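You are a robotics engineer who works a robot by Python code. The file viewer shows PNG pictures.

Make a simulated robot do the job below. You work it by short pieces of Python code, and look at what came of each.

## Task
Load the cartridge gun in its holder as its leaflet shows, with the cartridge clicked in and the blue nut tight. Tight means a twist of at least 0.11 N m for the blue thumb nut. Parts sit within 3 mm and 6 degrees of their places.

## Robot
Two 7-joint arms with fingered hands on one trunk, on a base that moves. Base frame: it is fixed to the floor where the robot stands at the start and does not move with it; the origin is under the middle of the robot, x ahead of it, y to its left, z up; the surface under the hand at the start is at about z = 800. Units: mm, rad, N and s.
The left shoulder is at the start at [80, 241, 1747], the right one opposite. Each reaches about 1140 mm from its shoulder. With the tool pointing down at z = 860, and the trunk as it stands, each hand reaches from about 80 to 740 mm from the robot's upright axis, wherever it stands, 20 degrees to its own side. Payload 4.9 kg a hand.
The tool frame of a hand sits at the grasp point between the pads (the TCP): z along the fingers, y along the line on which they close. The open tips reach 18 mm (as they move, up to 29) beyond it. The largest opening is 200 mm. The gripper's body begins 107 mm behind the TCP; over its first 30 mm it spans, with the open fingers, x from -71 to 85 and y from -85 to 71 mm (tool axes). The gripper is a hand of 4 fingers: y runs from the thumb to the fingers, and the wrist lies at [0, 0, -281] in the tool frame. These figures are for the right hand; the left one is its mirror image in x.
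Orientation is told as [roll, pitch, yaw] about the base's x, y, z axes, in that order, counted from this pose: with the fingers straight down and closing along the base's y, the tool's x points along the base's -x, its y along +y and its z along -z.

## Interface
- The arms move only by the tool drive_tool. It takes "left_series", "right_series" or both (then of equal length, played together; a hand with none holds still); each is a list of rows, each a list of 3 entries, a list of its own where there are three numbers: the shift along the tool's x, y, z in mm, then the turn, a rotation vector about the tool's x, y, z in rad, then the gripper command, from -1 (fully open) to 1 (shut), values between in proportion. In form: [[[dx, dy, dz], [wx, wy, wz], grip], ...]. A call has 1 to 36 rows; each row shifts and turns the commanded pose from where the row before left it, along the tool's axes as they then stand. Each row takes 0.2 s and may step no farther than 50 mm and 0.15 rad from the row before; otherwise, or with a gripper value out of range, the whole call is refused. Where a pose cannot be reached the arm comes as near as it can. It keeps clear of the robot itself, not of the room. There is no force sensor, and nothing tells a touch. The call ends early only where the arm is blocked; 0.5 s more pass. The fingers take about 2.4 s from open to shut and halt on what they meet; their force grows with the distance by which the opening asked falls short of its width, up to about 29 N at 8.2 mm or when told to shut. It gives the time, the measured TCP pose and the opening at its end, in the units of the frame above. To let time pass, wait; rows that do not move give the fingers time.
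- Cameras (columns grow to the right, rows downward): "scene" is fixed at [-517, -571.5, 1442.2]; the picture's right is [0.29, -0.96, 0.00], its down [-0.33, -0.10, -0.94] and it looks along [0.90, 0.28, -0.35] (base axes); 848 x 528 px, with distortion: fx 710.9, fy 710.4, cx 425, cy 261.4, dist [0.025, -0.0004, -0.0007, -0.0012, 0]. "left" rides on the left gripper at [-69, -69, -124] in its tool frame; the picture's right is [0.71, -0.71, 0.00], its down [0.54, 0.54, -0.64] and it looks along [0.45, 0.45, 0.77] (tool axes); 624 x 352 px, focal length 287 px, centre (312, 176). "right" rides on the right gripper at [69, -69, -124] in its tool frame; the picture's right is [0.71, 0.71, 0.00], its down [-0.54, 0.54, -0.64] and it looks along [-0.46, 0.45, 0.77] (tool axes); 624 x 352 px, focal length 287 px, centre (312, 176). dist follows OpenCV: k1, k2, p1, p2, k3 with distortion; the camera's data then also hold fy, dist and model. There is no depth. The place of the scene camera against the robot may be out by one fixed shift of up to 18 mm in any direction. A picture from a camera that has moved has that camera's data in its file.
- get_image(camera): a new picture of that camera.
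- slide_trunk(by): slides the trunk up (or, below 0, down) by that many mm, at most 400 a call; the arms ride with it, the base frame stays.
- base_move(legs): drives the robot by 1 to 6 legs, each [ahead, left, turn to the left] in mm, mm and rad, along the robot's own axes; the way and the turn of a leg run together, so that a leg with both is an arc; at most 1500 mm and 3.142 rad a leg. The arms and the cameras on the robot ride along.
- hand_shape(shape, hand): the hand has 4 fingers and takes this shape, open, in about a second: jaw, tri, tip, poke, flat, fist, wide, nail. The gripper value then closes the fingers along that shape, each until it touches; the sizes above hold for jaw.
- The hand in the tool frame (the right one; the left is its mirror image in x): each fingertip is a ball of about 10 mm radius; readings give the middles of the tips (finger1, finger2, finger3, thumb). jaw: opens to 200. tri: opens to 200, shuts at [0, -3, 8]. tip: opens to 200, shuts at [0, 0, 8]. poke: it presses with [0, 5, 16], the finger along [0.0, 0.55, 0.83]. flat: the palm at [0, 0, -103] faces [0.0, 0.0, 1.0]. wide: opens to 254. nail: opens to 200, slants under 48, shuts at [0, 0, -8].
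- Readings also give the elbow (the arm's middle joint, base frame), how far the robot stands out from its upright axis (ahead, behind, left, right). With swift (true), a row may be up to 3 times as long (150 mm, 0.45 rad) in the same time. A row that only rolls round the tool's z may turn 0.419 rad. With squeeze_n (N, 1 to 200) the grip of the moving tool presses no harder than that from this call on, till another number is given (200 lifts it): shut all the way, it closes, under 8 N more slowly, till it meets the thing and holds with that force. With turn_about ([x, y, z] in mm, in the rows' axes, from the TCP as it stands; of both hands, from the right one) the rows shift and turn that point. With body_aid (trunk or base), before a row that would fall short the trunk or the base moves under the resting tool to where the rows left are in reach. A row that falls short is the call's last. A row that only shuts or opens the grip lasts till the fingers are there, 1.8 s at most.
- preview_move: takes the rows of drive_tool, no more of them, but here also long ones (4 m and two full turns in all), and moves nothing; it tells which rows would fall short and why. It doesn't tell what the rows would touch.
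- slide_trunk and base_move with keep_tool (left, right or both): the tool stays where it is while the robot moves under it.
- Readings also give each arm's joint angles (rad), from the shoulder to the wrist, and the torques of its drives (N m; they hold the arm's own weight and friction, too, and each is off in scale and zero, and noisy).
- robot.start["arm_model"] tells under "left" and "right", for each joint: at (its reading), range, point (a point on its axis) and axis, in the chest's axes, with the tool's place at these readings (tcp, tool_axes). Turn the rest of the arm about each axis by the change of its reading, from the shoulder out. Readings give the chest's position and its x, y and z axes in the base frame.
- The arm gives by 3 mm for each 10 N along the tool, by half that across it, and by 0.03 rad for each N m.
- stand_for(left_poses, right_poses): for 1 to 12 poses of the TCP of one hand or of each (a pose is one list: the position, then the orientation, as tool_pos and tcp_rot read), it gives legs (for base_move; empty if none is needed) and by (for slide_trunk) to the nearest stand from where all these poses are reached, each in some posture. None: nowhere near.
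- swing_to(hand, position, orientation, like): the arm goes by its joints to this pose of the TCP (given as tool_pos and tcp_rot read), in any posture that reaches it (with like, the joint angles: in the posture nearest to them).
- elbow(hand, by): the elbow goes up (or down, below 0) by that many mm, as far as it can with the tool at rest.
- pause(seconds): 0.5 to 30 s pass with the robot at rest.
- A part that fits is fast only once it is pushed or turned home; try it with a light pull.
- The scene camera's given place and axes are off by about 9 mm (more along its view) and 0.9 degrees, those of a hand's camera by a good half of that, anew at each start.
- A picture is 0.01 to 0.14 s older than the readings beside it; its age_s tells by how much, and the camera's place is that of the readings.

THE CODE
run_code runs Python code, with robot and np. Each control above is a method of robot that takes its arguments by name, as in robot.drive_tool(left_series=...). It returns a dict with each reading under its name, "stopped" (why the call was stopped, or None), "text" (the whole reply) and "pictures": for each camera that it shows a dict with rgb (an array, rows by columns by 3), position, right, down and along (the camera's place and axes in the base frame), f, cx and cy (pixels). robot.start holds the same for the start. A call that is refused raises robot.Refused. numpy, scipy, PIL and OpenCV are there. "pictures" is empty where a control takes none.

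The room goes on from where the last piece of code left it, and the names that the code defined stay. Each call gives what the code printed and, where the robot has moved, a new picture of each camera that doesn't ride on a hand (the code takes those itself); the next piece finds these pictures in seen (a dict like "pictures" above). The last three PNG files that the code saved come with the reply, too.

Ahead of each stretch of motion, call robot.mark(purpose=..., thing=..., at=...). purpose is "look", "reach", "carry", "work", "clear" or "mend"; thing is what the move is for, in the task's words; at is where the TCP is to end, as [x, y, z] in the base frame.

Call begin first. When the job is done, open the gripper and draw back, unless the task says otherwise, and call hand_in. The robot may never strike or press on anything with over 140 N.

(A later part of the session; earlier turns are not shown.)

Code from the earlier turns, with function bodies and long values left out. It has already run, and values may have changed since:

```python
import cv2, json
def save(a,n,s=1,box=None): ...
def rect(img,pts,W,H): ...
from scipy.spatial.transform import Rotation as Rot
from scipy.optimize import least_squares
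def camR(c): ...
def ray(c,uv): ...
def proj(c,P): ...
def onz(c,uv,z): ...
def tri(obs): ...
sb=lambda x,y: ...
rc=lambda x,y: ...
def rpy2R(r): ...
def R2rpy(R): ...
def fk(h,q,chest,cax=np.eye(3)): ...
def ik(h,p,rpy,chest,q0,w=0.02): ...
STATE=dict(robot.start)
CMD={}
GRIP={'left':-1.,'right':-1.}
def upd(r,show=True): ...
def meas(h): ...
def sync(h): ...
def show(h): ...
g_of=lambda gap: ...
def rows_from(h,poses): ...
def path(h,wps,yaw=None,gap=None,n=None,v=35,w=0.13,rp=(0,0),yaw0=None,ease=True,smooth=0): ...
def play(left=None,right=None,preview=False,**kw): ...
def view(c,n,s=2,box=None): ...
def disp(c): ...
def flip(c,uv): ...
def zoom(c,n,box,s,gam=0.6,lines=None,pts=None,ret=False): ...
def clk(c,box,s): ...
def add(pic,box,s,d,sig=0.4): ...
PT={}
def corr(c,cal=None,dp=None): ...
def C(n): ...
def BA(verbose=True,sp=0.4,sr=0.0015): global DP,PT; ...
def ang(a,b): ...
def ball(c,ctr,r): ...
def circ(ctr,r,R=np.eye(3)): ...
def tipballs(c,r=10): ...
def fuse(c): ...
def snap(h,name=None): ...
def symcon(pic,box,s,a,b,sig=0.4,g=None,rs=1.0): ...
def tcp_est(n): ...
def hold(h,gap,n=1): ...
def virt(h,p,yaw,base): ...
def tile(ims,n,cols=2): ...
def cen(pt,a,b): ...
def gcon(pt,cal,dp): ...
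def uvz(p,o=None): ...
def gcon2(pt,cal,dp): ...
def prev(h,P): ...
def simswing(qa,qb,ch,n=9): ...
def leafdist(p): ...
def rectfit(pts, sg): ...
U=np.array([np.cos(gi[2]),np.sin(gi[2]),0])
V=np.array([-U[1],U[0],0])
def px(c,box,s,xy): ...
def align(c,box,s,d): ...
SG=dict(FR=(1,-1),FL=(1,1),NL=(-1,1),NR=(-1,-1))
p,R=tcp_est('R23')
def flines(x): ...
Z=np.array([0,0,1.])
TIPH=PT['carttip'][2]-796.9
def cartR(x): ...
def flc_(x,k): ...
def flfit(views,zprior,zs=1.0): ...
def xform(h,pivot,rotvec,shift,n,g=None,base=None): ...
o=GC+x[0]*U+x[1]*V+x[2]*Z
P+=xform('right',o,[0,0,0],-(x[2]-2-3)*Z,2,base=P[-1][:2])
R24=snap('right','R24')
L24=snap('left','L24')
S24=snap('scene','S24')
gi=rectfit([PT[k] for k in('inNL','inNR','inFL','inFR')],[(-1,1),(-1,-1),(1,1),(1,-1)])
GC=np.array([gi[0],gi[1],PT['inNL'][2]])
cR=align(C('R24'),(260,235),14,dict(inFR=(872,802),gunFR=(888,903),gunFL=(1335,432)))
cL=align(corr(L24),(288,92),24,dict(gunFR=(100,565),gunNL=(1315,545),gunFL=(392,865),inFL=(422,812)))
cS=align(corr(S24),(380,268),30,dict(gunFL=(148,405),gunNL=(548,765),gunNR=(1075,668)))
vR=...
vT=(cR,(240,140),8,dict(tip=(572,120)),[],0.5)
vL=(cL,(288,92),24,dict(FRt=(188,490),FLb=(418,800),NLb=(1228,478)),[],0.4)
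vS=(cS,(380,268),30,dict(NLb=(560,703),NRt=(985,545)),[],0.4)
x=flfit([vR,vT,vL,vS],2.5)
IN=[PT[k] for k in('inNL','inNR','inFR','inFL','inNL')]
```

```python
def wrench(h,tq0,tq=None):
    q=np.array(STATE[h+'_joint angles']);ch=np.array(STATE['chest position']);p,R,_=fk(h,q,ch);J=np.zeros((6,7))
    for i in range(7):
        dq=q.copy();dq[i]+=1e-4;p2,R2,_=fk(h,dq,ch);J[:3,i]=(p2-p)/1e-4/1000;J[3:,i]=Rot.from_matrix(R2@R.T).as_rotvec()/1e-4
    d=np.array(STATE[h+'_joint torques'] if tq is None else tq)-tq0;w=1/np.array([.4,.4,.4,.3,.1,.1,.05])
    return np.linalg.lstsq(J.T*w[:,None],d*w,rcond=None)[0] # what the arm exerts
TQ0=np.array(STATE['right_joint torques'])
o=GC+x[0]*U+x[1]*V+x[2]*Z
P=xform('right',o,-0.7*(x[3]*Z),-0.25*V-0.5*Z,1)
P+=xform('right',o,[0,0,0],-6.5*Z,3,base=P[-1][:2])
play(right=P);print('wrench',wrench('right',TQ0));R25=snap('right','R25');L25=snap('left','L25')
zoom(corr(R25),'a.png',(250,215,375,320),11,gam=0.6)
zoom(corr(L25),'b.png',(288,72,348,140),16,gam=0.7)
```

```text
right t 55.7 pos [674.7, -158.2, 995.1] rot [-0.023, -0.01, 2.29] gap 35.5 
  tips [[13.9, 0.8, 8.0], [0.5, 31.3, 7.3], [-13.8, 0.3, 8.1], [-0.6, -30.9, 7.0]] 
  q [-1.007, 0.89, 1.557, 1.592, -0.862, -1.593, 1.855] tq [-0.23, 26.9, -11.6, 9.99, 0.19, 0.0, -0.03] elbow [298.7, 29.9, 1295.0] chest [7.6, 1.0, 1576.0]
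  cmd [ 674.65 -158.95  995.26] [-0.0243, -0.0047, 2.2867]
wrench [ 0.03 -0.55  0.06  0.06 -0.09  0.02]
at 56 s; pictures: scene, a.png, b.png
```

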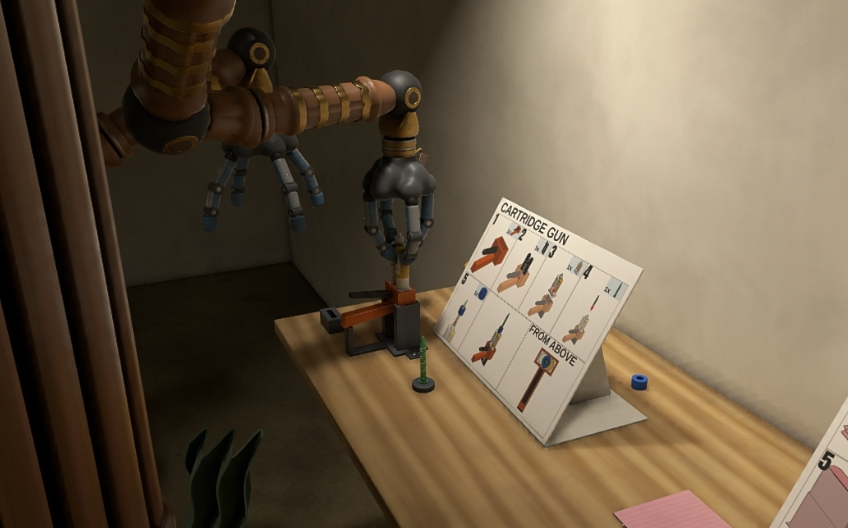

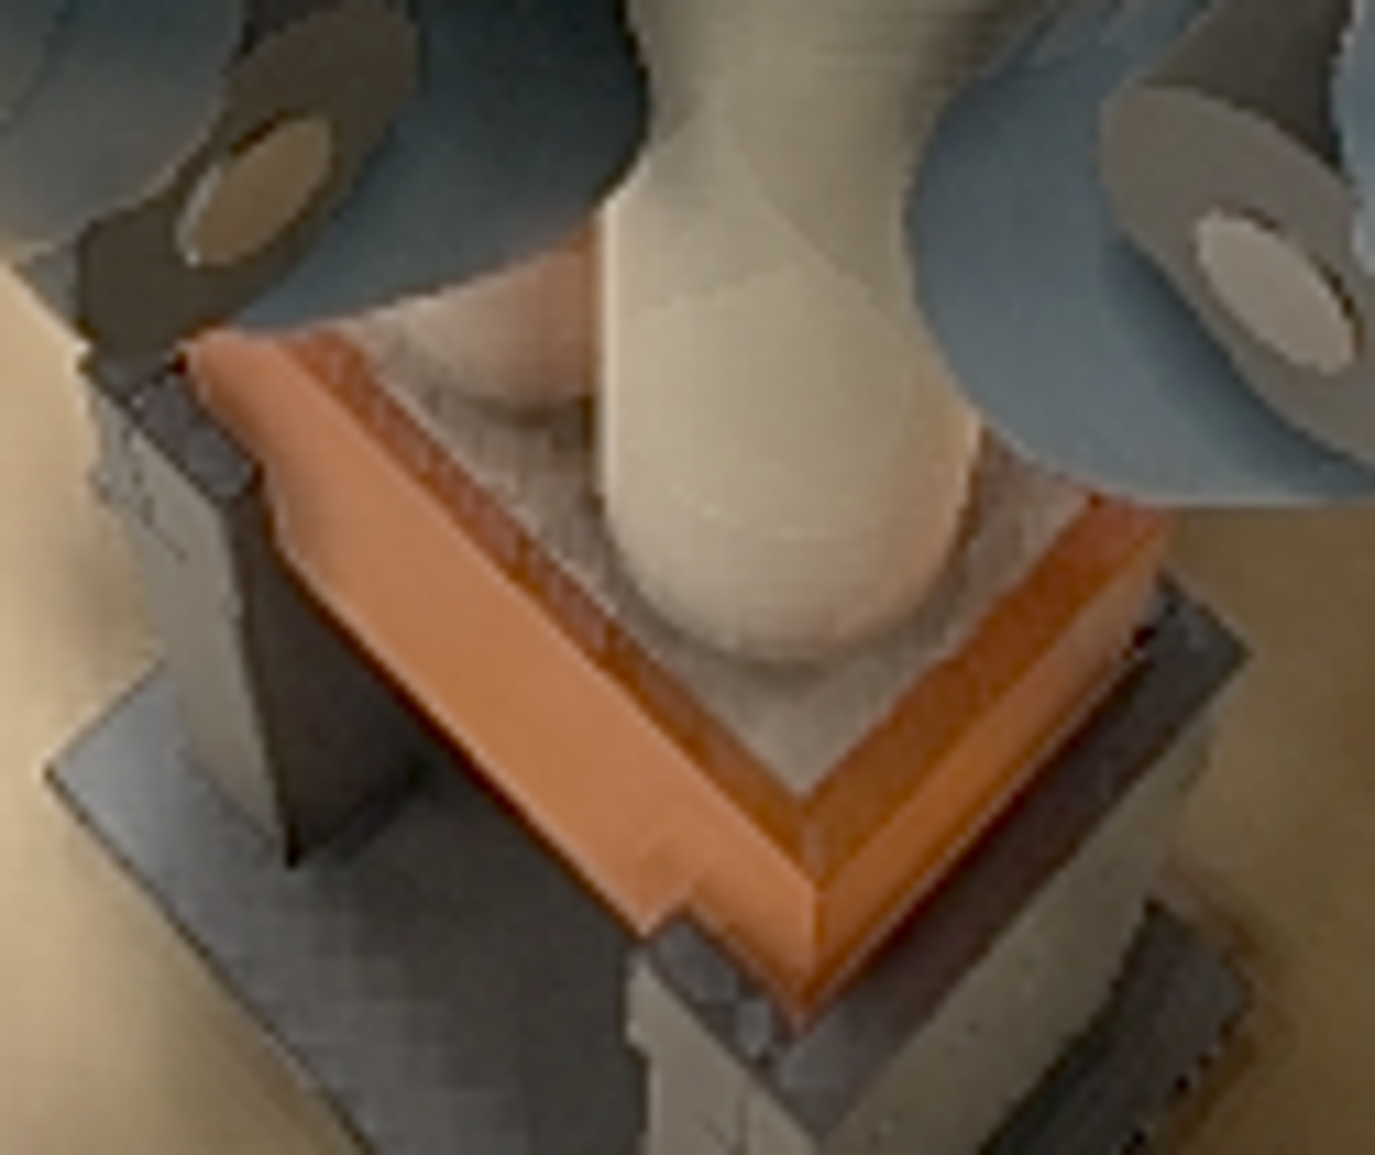

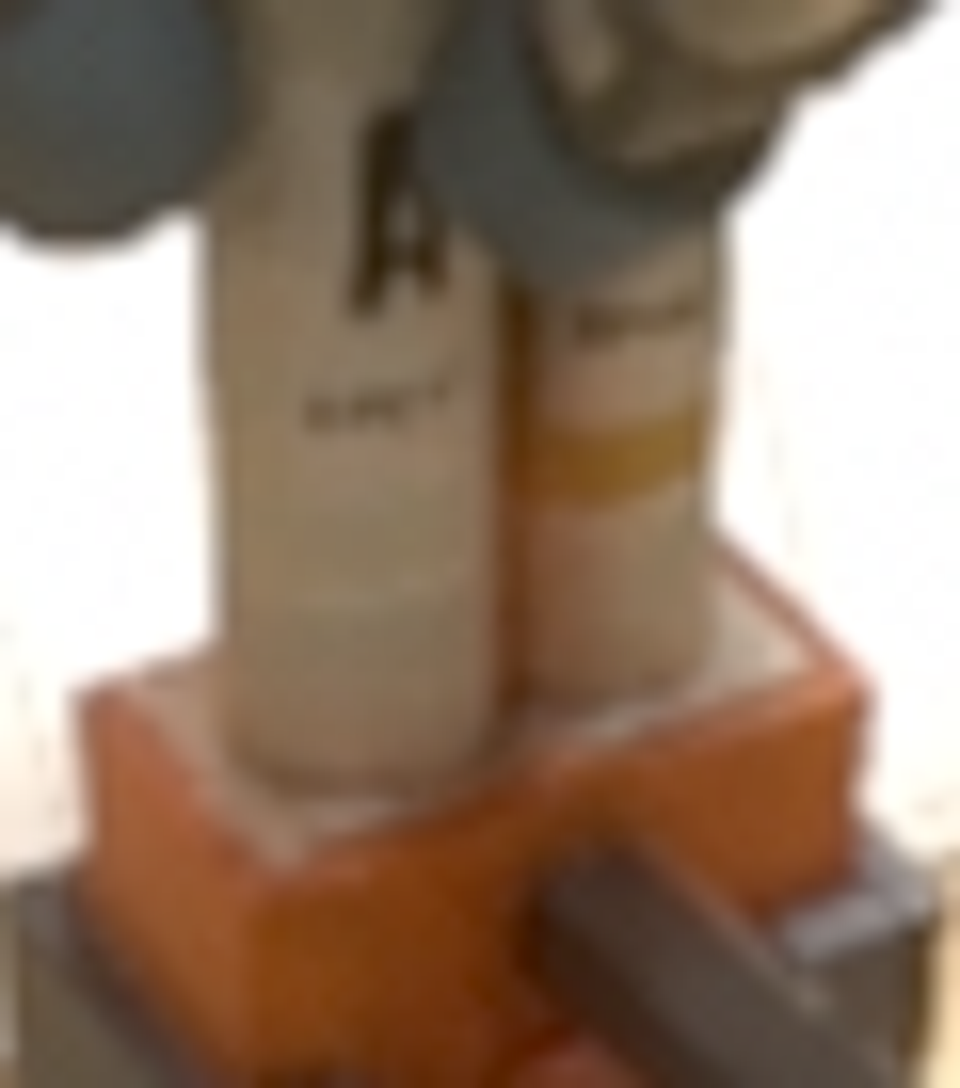

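```python
robot.mark(purpose='work',thing='cartridge',at=[674,-158,984])
P=xform('right',GC,[0,0,0],-15*Z,5)
play(right=P);print('wrench',wrench('right',TQ0));R26=snap('right','R26');L26=snap('left','L26');S26=snap('scene','S26')
zoom(corr(R26),'a.png',(240,140,390,330),7,gam=0.6)
tile([zoom(c,None,(280,40,355,140),8,gam=0.7,ret=True) for c in(L25,L26)],'b.png')
```

```text
right t 57.0 pos [674.3, -157.9, 986.5] rot [-0.023, -0.01, 2.29] gap 35.9 
  tips [[13.9, 0.8, 8.0], [-0.4, 30.3, 5.5], [-14.9, -0.3, 7.1], [-0.6, -30.9, 7.0]] 
  q [-1.0, 0.881, 1.56, 1.569, -0.855, -1.576, 1.862] tq [-0.15, 20.92, -6.38, 5.7, 0.18, 0.19, -0.03] elbow [302.5, 26.8, 1292.0] chest [4.7, 1.6, 1577.0]
  cmd [ 674.65 -158.95  980.26] [-0.0243, -0.0047, 2.2867]
wrench [  1.36  -0.55 -16.03   0.03   0.04   0.02]
at 57 s; pictures: scene, a.png, b.png
```

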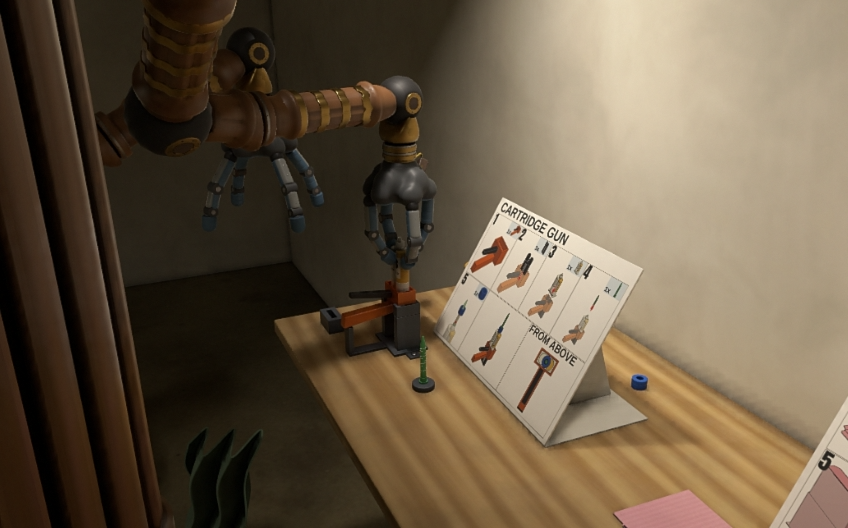

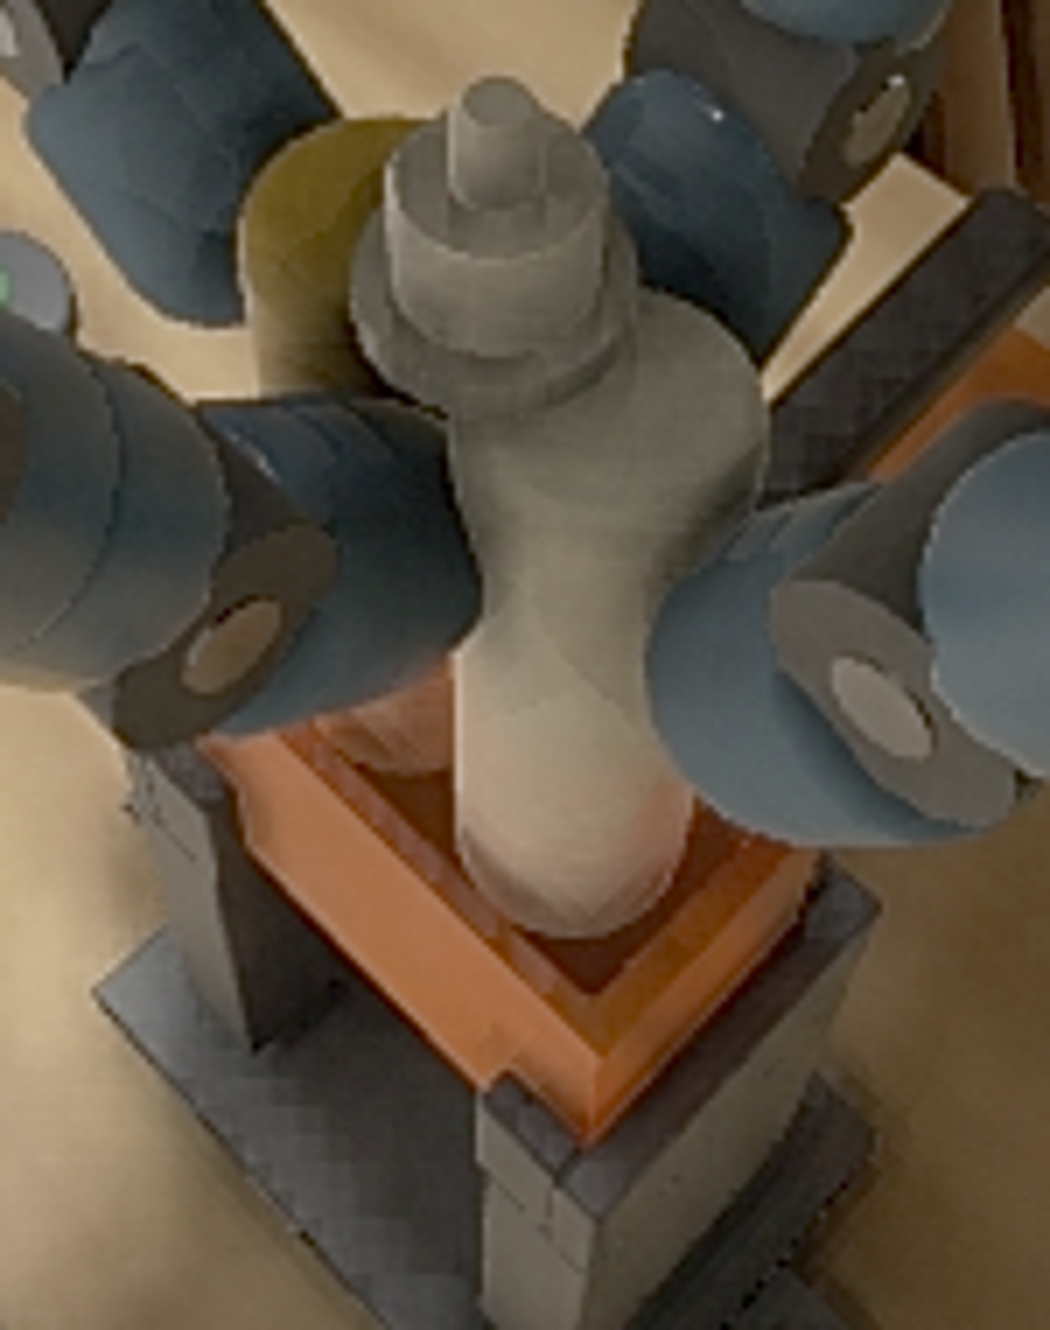

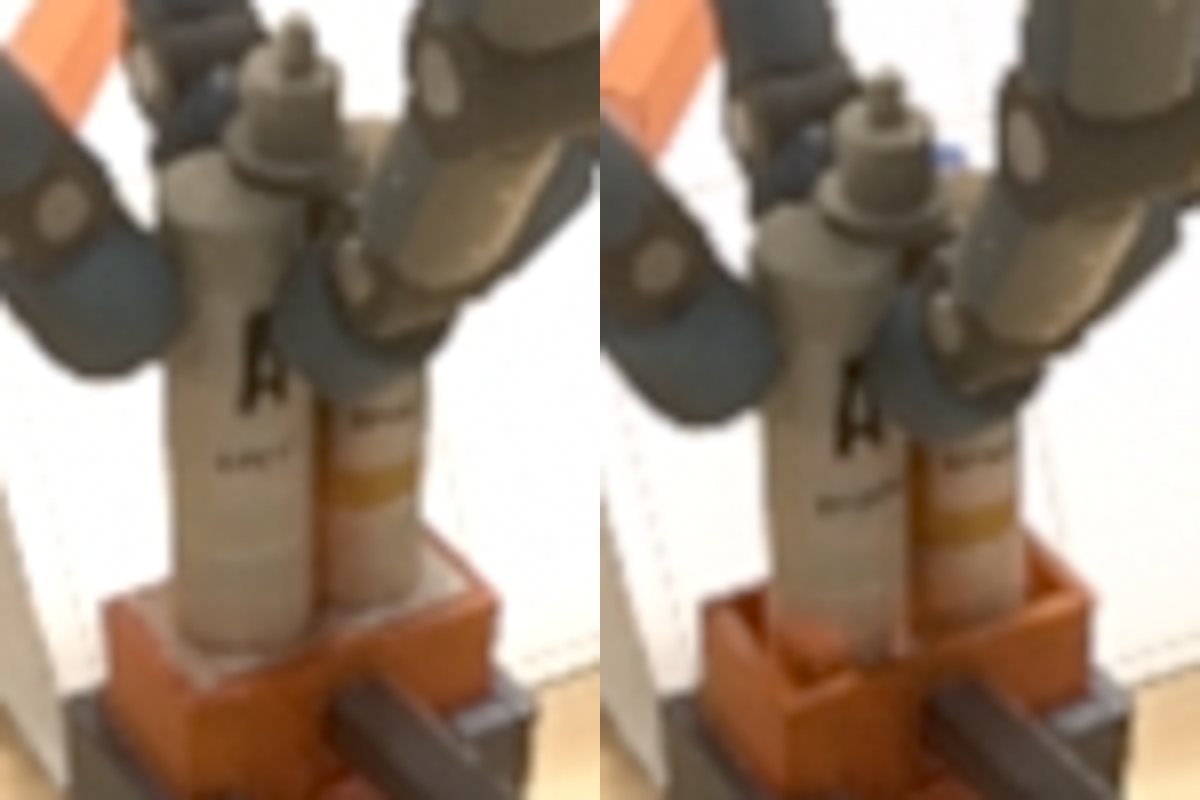

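```python
def tmatch(a,b,box,m=14,up=8):
    A=cv2.resize(disp(a),None,fx=up,fy=up,interpolation=cv2.INTER_CUBIC);B=cv2.resize(disp(b),None,fx=up,fy=up,interpolation=cv2.INTER_CUBIC)
    x0,y0,x1,y1=[int(v*up) for v in box];T=A[y0:y1,x0:x1];S=B[y0-m*up:y1+m*up,x0-m*up:x1+m*up]
    r=cv2.matchTemplate(S,T,cv2.TM_CCOEFF_NORMED);_,v,_,l=cv2.minMaxLoc(r);return np.array(l)/up-m,round(v,2)
LB=(303,76,333,108)
k=(flip(cL,proj(cL,GC+[0,0,40])[0])-flip(cL,proj(cL,GC+[0,0,41])[0]))[1];print('px per mm',k)
print('24->25',tmatch(L25,L24,LB),'25->26',tmatch(L25,L26,LB))
P=xform('right',GC,[0,0,0],-6*Z,3)
play(right=P);print('wrench',wrench('right',TQ0));R27=snap('right','R27');L27=snap('left','L27');S27=snap('scene','S27')
print('25->27',tmatch(L25,L27,LB),'26->27',tmatch(L26,L27,(303,82,333,114)),'gun',tmatch(L26,L27,(290,125,360,160),4))
tile([zoom(c,None,(280,40,355,140),8,gam=0.7,ret=True) for c in(L26,L27)],'b.png')
```

```text
px per mm 0.6416189476147451
24->25 (array([ 0.5, -4. ]), 0.96) 25->26 (array([-0.75,  5.5 ]), 0.96)
right t 57.8 pos [674.0, -157.9, 981.8] rot [-0.025, -0.006, 2.287] gap 36.2 
  tips [[13.9, 0.8, 8.0], [-0.4, 30.3, 5.5], [-14.9, -0.3, 7.1], [-0.6, -30.9, 7.0]] 
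  q [-1.002, 0.876, 1.564, 1.564, -0.848, -1.569, 1.864] tq [0.99, 18.93, -5.36, 4.25, 0.16, 0.53, 0.07] elbow [299.2, 26.3, 1290.8] chest [3.8, 1.8, 1576.4]
  cmd [ 674.65 -158.95  974.26] [-0.0243, -0.0047, 2.2867]
wrench [  5.86  -1.74 -21.64   0.19   0.99  -0.05]
25->27 (array([-0.5 ,  8.25]), 0.92) 26->27 (array([0.25, 2.75]), 0.95) gun (array([-0.12,  0.12]), 1.0)
at 58 s; pictures: scene, b.png
```

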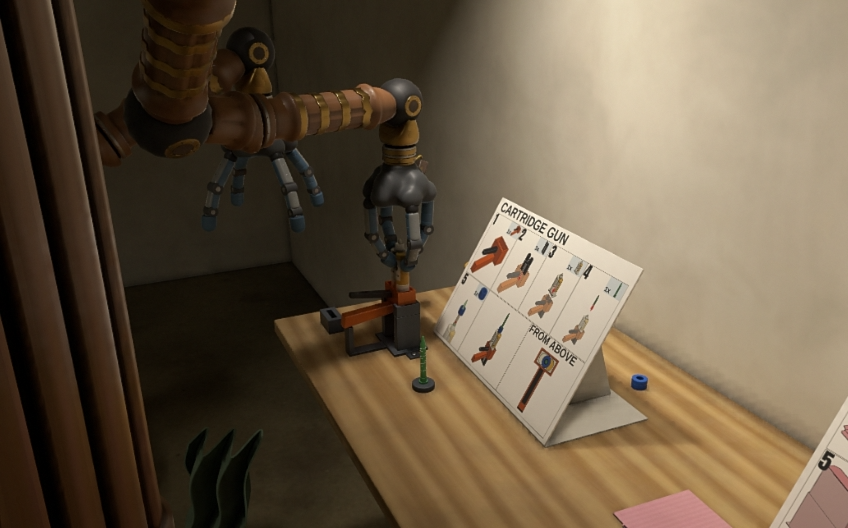

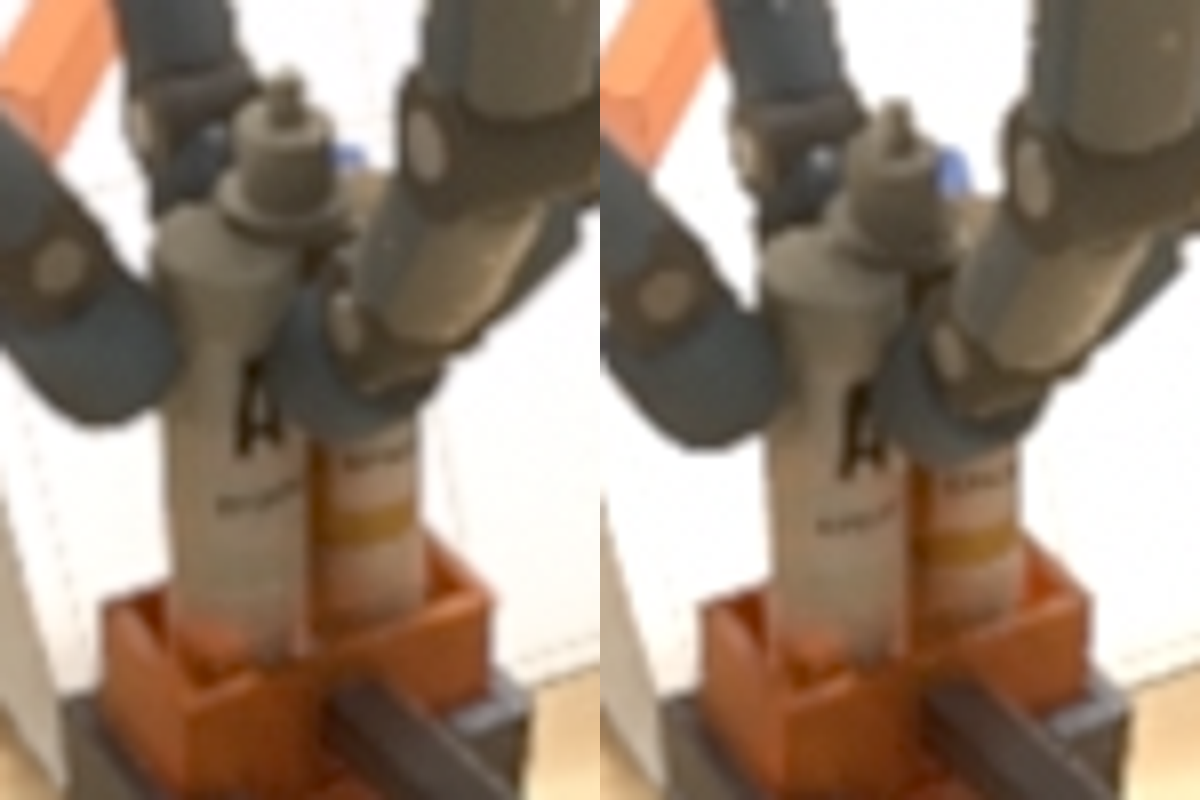

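```python
P=xform('right',GC,[0,0,0],-3*Z,2)
play(right=P);print('wrench',wrench('right',TQ0));L28=snap('left','L28')
LB2=(303,85,333,117);GB=(290,125,360,160)
print('press 27->28',tmatch(L27,L28,LB2,5),'gun',tmatch(L27,L28,GB,4))
P=xform('right',GC,[0,0,0],13.5*Z,4)
play(right=P);print('wrench',wrench('right',TQ0));L29=snap('left','L29');R29=snap('right','R29')
print('pull 27->29',tmatch(L27,L29,LB2,6),'gun',tmatch(L27,L29,GB,4),'gun body',tmatch(L27,L29,(325,128,366,198),4))
tile([zoom(c,None,(280,40,375,205),6,gam=0.7,ret=True) for c in(L28,L29)],'b.png')
```

```text
right t 58.3 pos [673.8, -157.7, 981.4] rot [-0.026, -0.006, 2.287] gap 36.4 
  tips [[14.4, 0.0, 6.6], [-0.4, 30.3, 5.5], [-14.9, -0.3, 7.1], [0.0, -30.3, 5.5]] 
  q [-1.002, 0.876, 1.564, 1.564, -0.848, -1.567, 1.866] tq [0.47, 16.66, -3.23, 2.68, 0.22, 0.64, 0.08] elbow [301.7, 22.7, 1291.7] chest [3.6, 1.9, 1576.4]
  cmd [ 674.65 -158.95  971.26] [-0.0243, -0.0047, 2.2867]
wrench [  4.5   -1.02 -27.77   0.01   0.44  -0.08]
press 27->28 (array([0.12, 0.12]), 0.99) gun (array([ 0.12, -0.12]), 1.0)
right t 59.6 pos [674.2, -159.0, 983.7] rot [-0.024, -0.005, 2.287] gap 36.8 
  tips [[14.5, 0.1, 7.5], [-0.4, 30.3, 5.5], [-14.9, -0.3, 7.1], [0.2, -31.2, 7.4]] 
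  q [-1.009, 0.876, 1.564, 1.576, -0.848, -1.574, 1.862] tq [-0.09, 27.06, -11.93, 10.57, 0.11, 0.02, 0.0] elbow [300.1, 26.9, 1290.1] chest [8.5, 0.8, 1576.5]
  cmd [ 674.65 -158.95  984.76] [-0.0243, -0.0047, 2.2867]
wrench [-0.74 -0.84  1.39  0.06 -0.27 -0.01]
pull 27->29 (array([ 0.38, -0.25]), 0.98) gun (array([ 0.75, -0.38]), 0.99) gun body (array([ 0.75, -0.38]), 1.0)
at 60 s; pictures: scene, b.png
```

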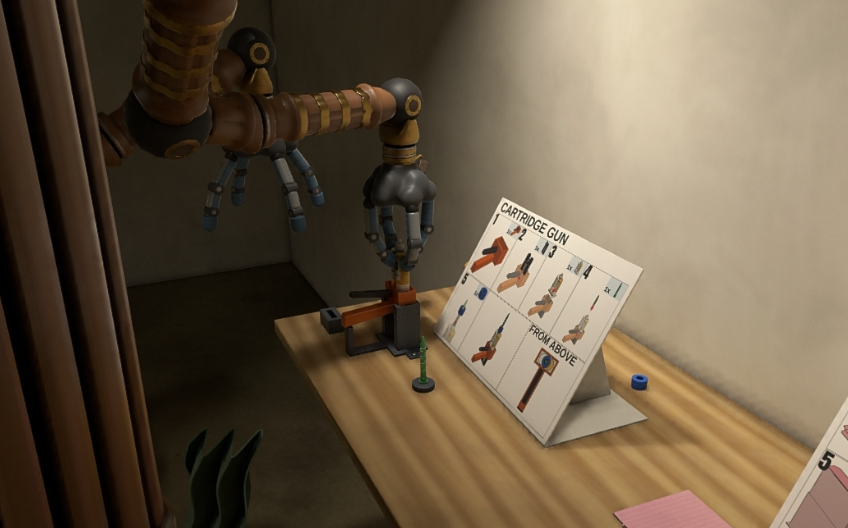

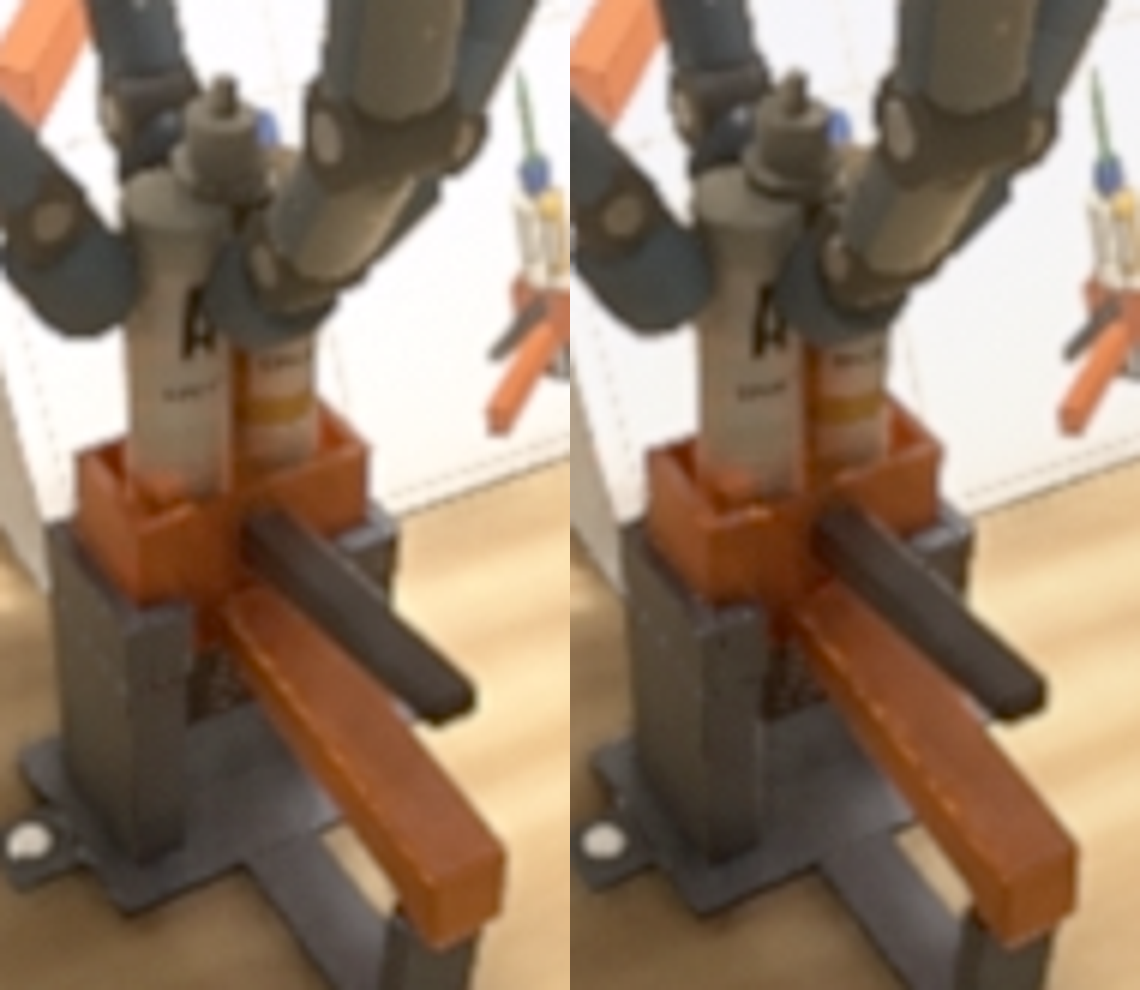

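```python
P=xform('right',GC,[0,0,0],2.5*Z,2)
play(right=P);print('wrench',wrench('right',TQ0));L30=snap('left','L30');R30=snap('right','R30')
print('cart',tmatch(L29,L30,LB2,6),'gun body',tmatch(L29,L30,(325,128,366,198),4),'holder base',tmatch(L29,L30,(275,160,315,195),4))
tile([zoom(c,None,(280,40,375,205),6,gam=0.7,ret=True) for c in(L29,L30)],'b.png')
```

```text
right t 60.2 pos [675.5, -158.3, 986.4] rot [-0.024, -0.005, 2.287] gap 36.8 
  tips [[14.5, 0.1, 7.5], [-0.4, 30.3, 5.5], [-14.9, -0.3, 7.1], [0.2, -31.2, 7.4]] 
  q [-1.009, 0.878, 1.562, 1.58, -0.85, -1.578, 1.862] tq [0.5, 27.74, -12.46, 10.47, 0.02, 0.04, 0.02] elbow [300.7, 29.1, 1290.8] chest [8.3, 0.9, 1576.7]
  cmd [ 674.65 -158.95  987.26] [-0.0243, -0.0047, 2.2867]
wrench [ 2.64 -1.37  2.1   0.12  0.71 -0.01]
cart (array([-0.25, -2.12]), 0.98) gun body (array([ 0. , -1.5]), 0.99) holder base (array([-0.25, -0.25]), 0.99)
at 60 s; pictures: scene, b.png
```

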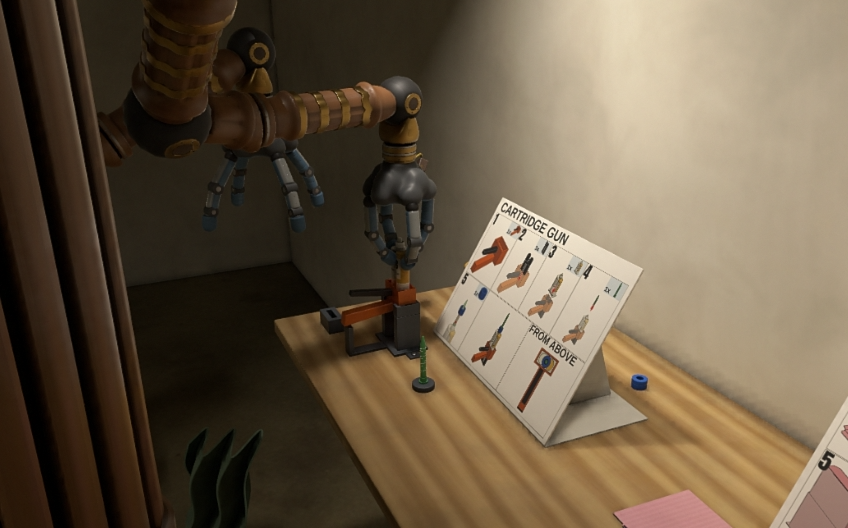

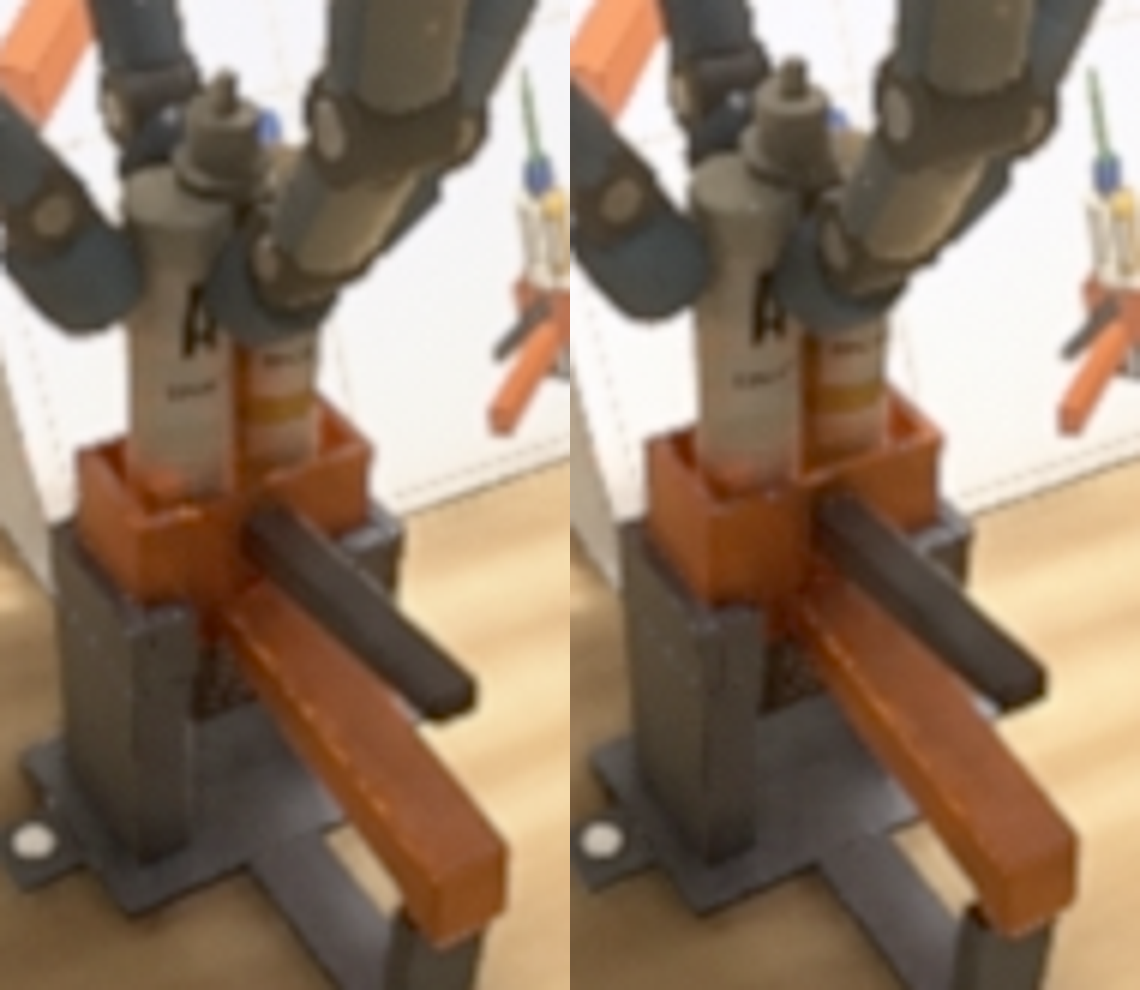

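```python
P=xform('right',GC,[0,0,0],-5*Z,2)
play(right=P);print('wrench',wrench('right',TQ0))
robot.mark(purpose='clear',thing='cartridge',at=[674,-158,1050])
play(right=hold('right',85));R31=snap('right','R31')
p0=CMD['right'][0]
P=path('right',[p0+[0,0,62]],n=4,gap=100)
play(right=P);R32=snap('right','R32');L32=snap('left','L32');S32=snap('scene','S32')
print('cart',tmatch(L27,L32,(303,100,333,117),6),'gun body',tmatch(L27,L32,(325,128,366,198),4),'holder base',tmatch(L27,L32,(275,160,315,195),4))
zoom(R32,'a.png',(245,180,385,335),9,gam=0.6);zoom(R31,'b.png',(230,130,400,320),7,gam=0.6)
tile([zoom(L32,None,(280,40,360,150),10,gam=0.7,ret=True),zoom(S32,None,(372,225,432,310),13,gam=0.7,ret=True)],'c.png')
```

```text
right t 60.8 pos [675.0, -158.0, 983.1] rot [-0.024, -0.004, 2.287] gap 36.8 
  tips [[13.7, 0.3, 7.7], [-0.4, 30.3, 5.5], [-14.9, -0.3, 7.1], [0.2, -31.2, 7.4]] 
  q [-1.009, 0.874, 1.564, 1.574, -0.846, -1.571, 1.864] tq [0.42, 25.97, -11.59, 9.37, 0.23, 0.29, 0.05] elbow [298.6, 29.8, 1290.1] chest [8.2, 0.9, 1576.7]
  cmd [ 674.65 -158.95  982.26] [-0.0243, -0.0047, 2.2867]
wrench [ 2.97 -1.14 -2.41  0.1   0.45 -0.05]
right t 62.5 pos [674.9, -158.5, 982.1] rot [-0.024, -0.005, 2.287] gap 86.6 
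  tips [[51.9, -0.1, 7.8], [0.4, 53.0, 7.4], [-51.9, -1.0, 8.1], [-0.5, -53.3, 8.2]] 
  q [-1.009, 0.874, 1.566, 1.573, -0.846, -1.571, 1.864] tq [-0.2, 26.67, -11.33, 9.78, 0.09, -0.11, 0.04] elbow [297.7, 30.5, 1291.9] chest [8.1, 0.8, 1576.7]
  cmd [ 674.65 -158.95  982.26] [-0.0243, -0.0047, 2.2867]
right t 63.7 pos [674.9, -157.6, 1045.6] rot [-0.005, -0.001, 2.289] gap 99.9 
  tips [[60.0, -0.5, 8.4], [0.1, 59.9, 8.3], [-59.3, -0.5, 7.7], [-0.1, -58.7, 7.4]] 
  q [-1.011, 0.934, 1.511, 1.655, -0.929, -1.665, 1.831] tq [0.32, 27.34, -11.98, 8.77, 0.01, -0.12, 0.07] elbow [304.5, 44.2, 1313.7] chest [6.3, 1.6, 1575.9]
  cmd [ 674.65 -158.95 1044.26] [0.0, 0.0, 2.2867]
cart (array([ 0.25, -0.5 ]), 0.96) gun body (array([ 0.38, -0.25]), 0.97) holder base (array([ 0.5 , -0.25]), 0.99)
at 64 s; pictures: scene, a.png, b.png, c.png
```

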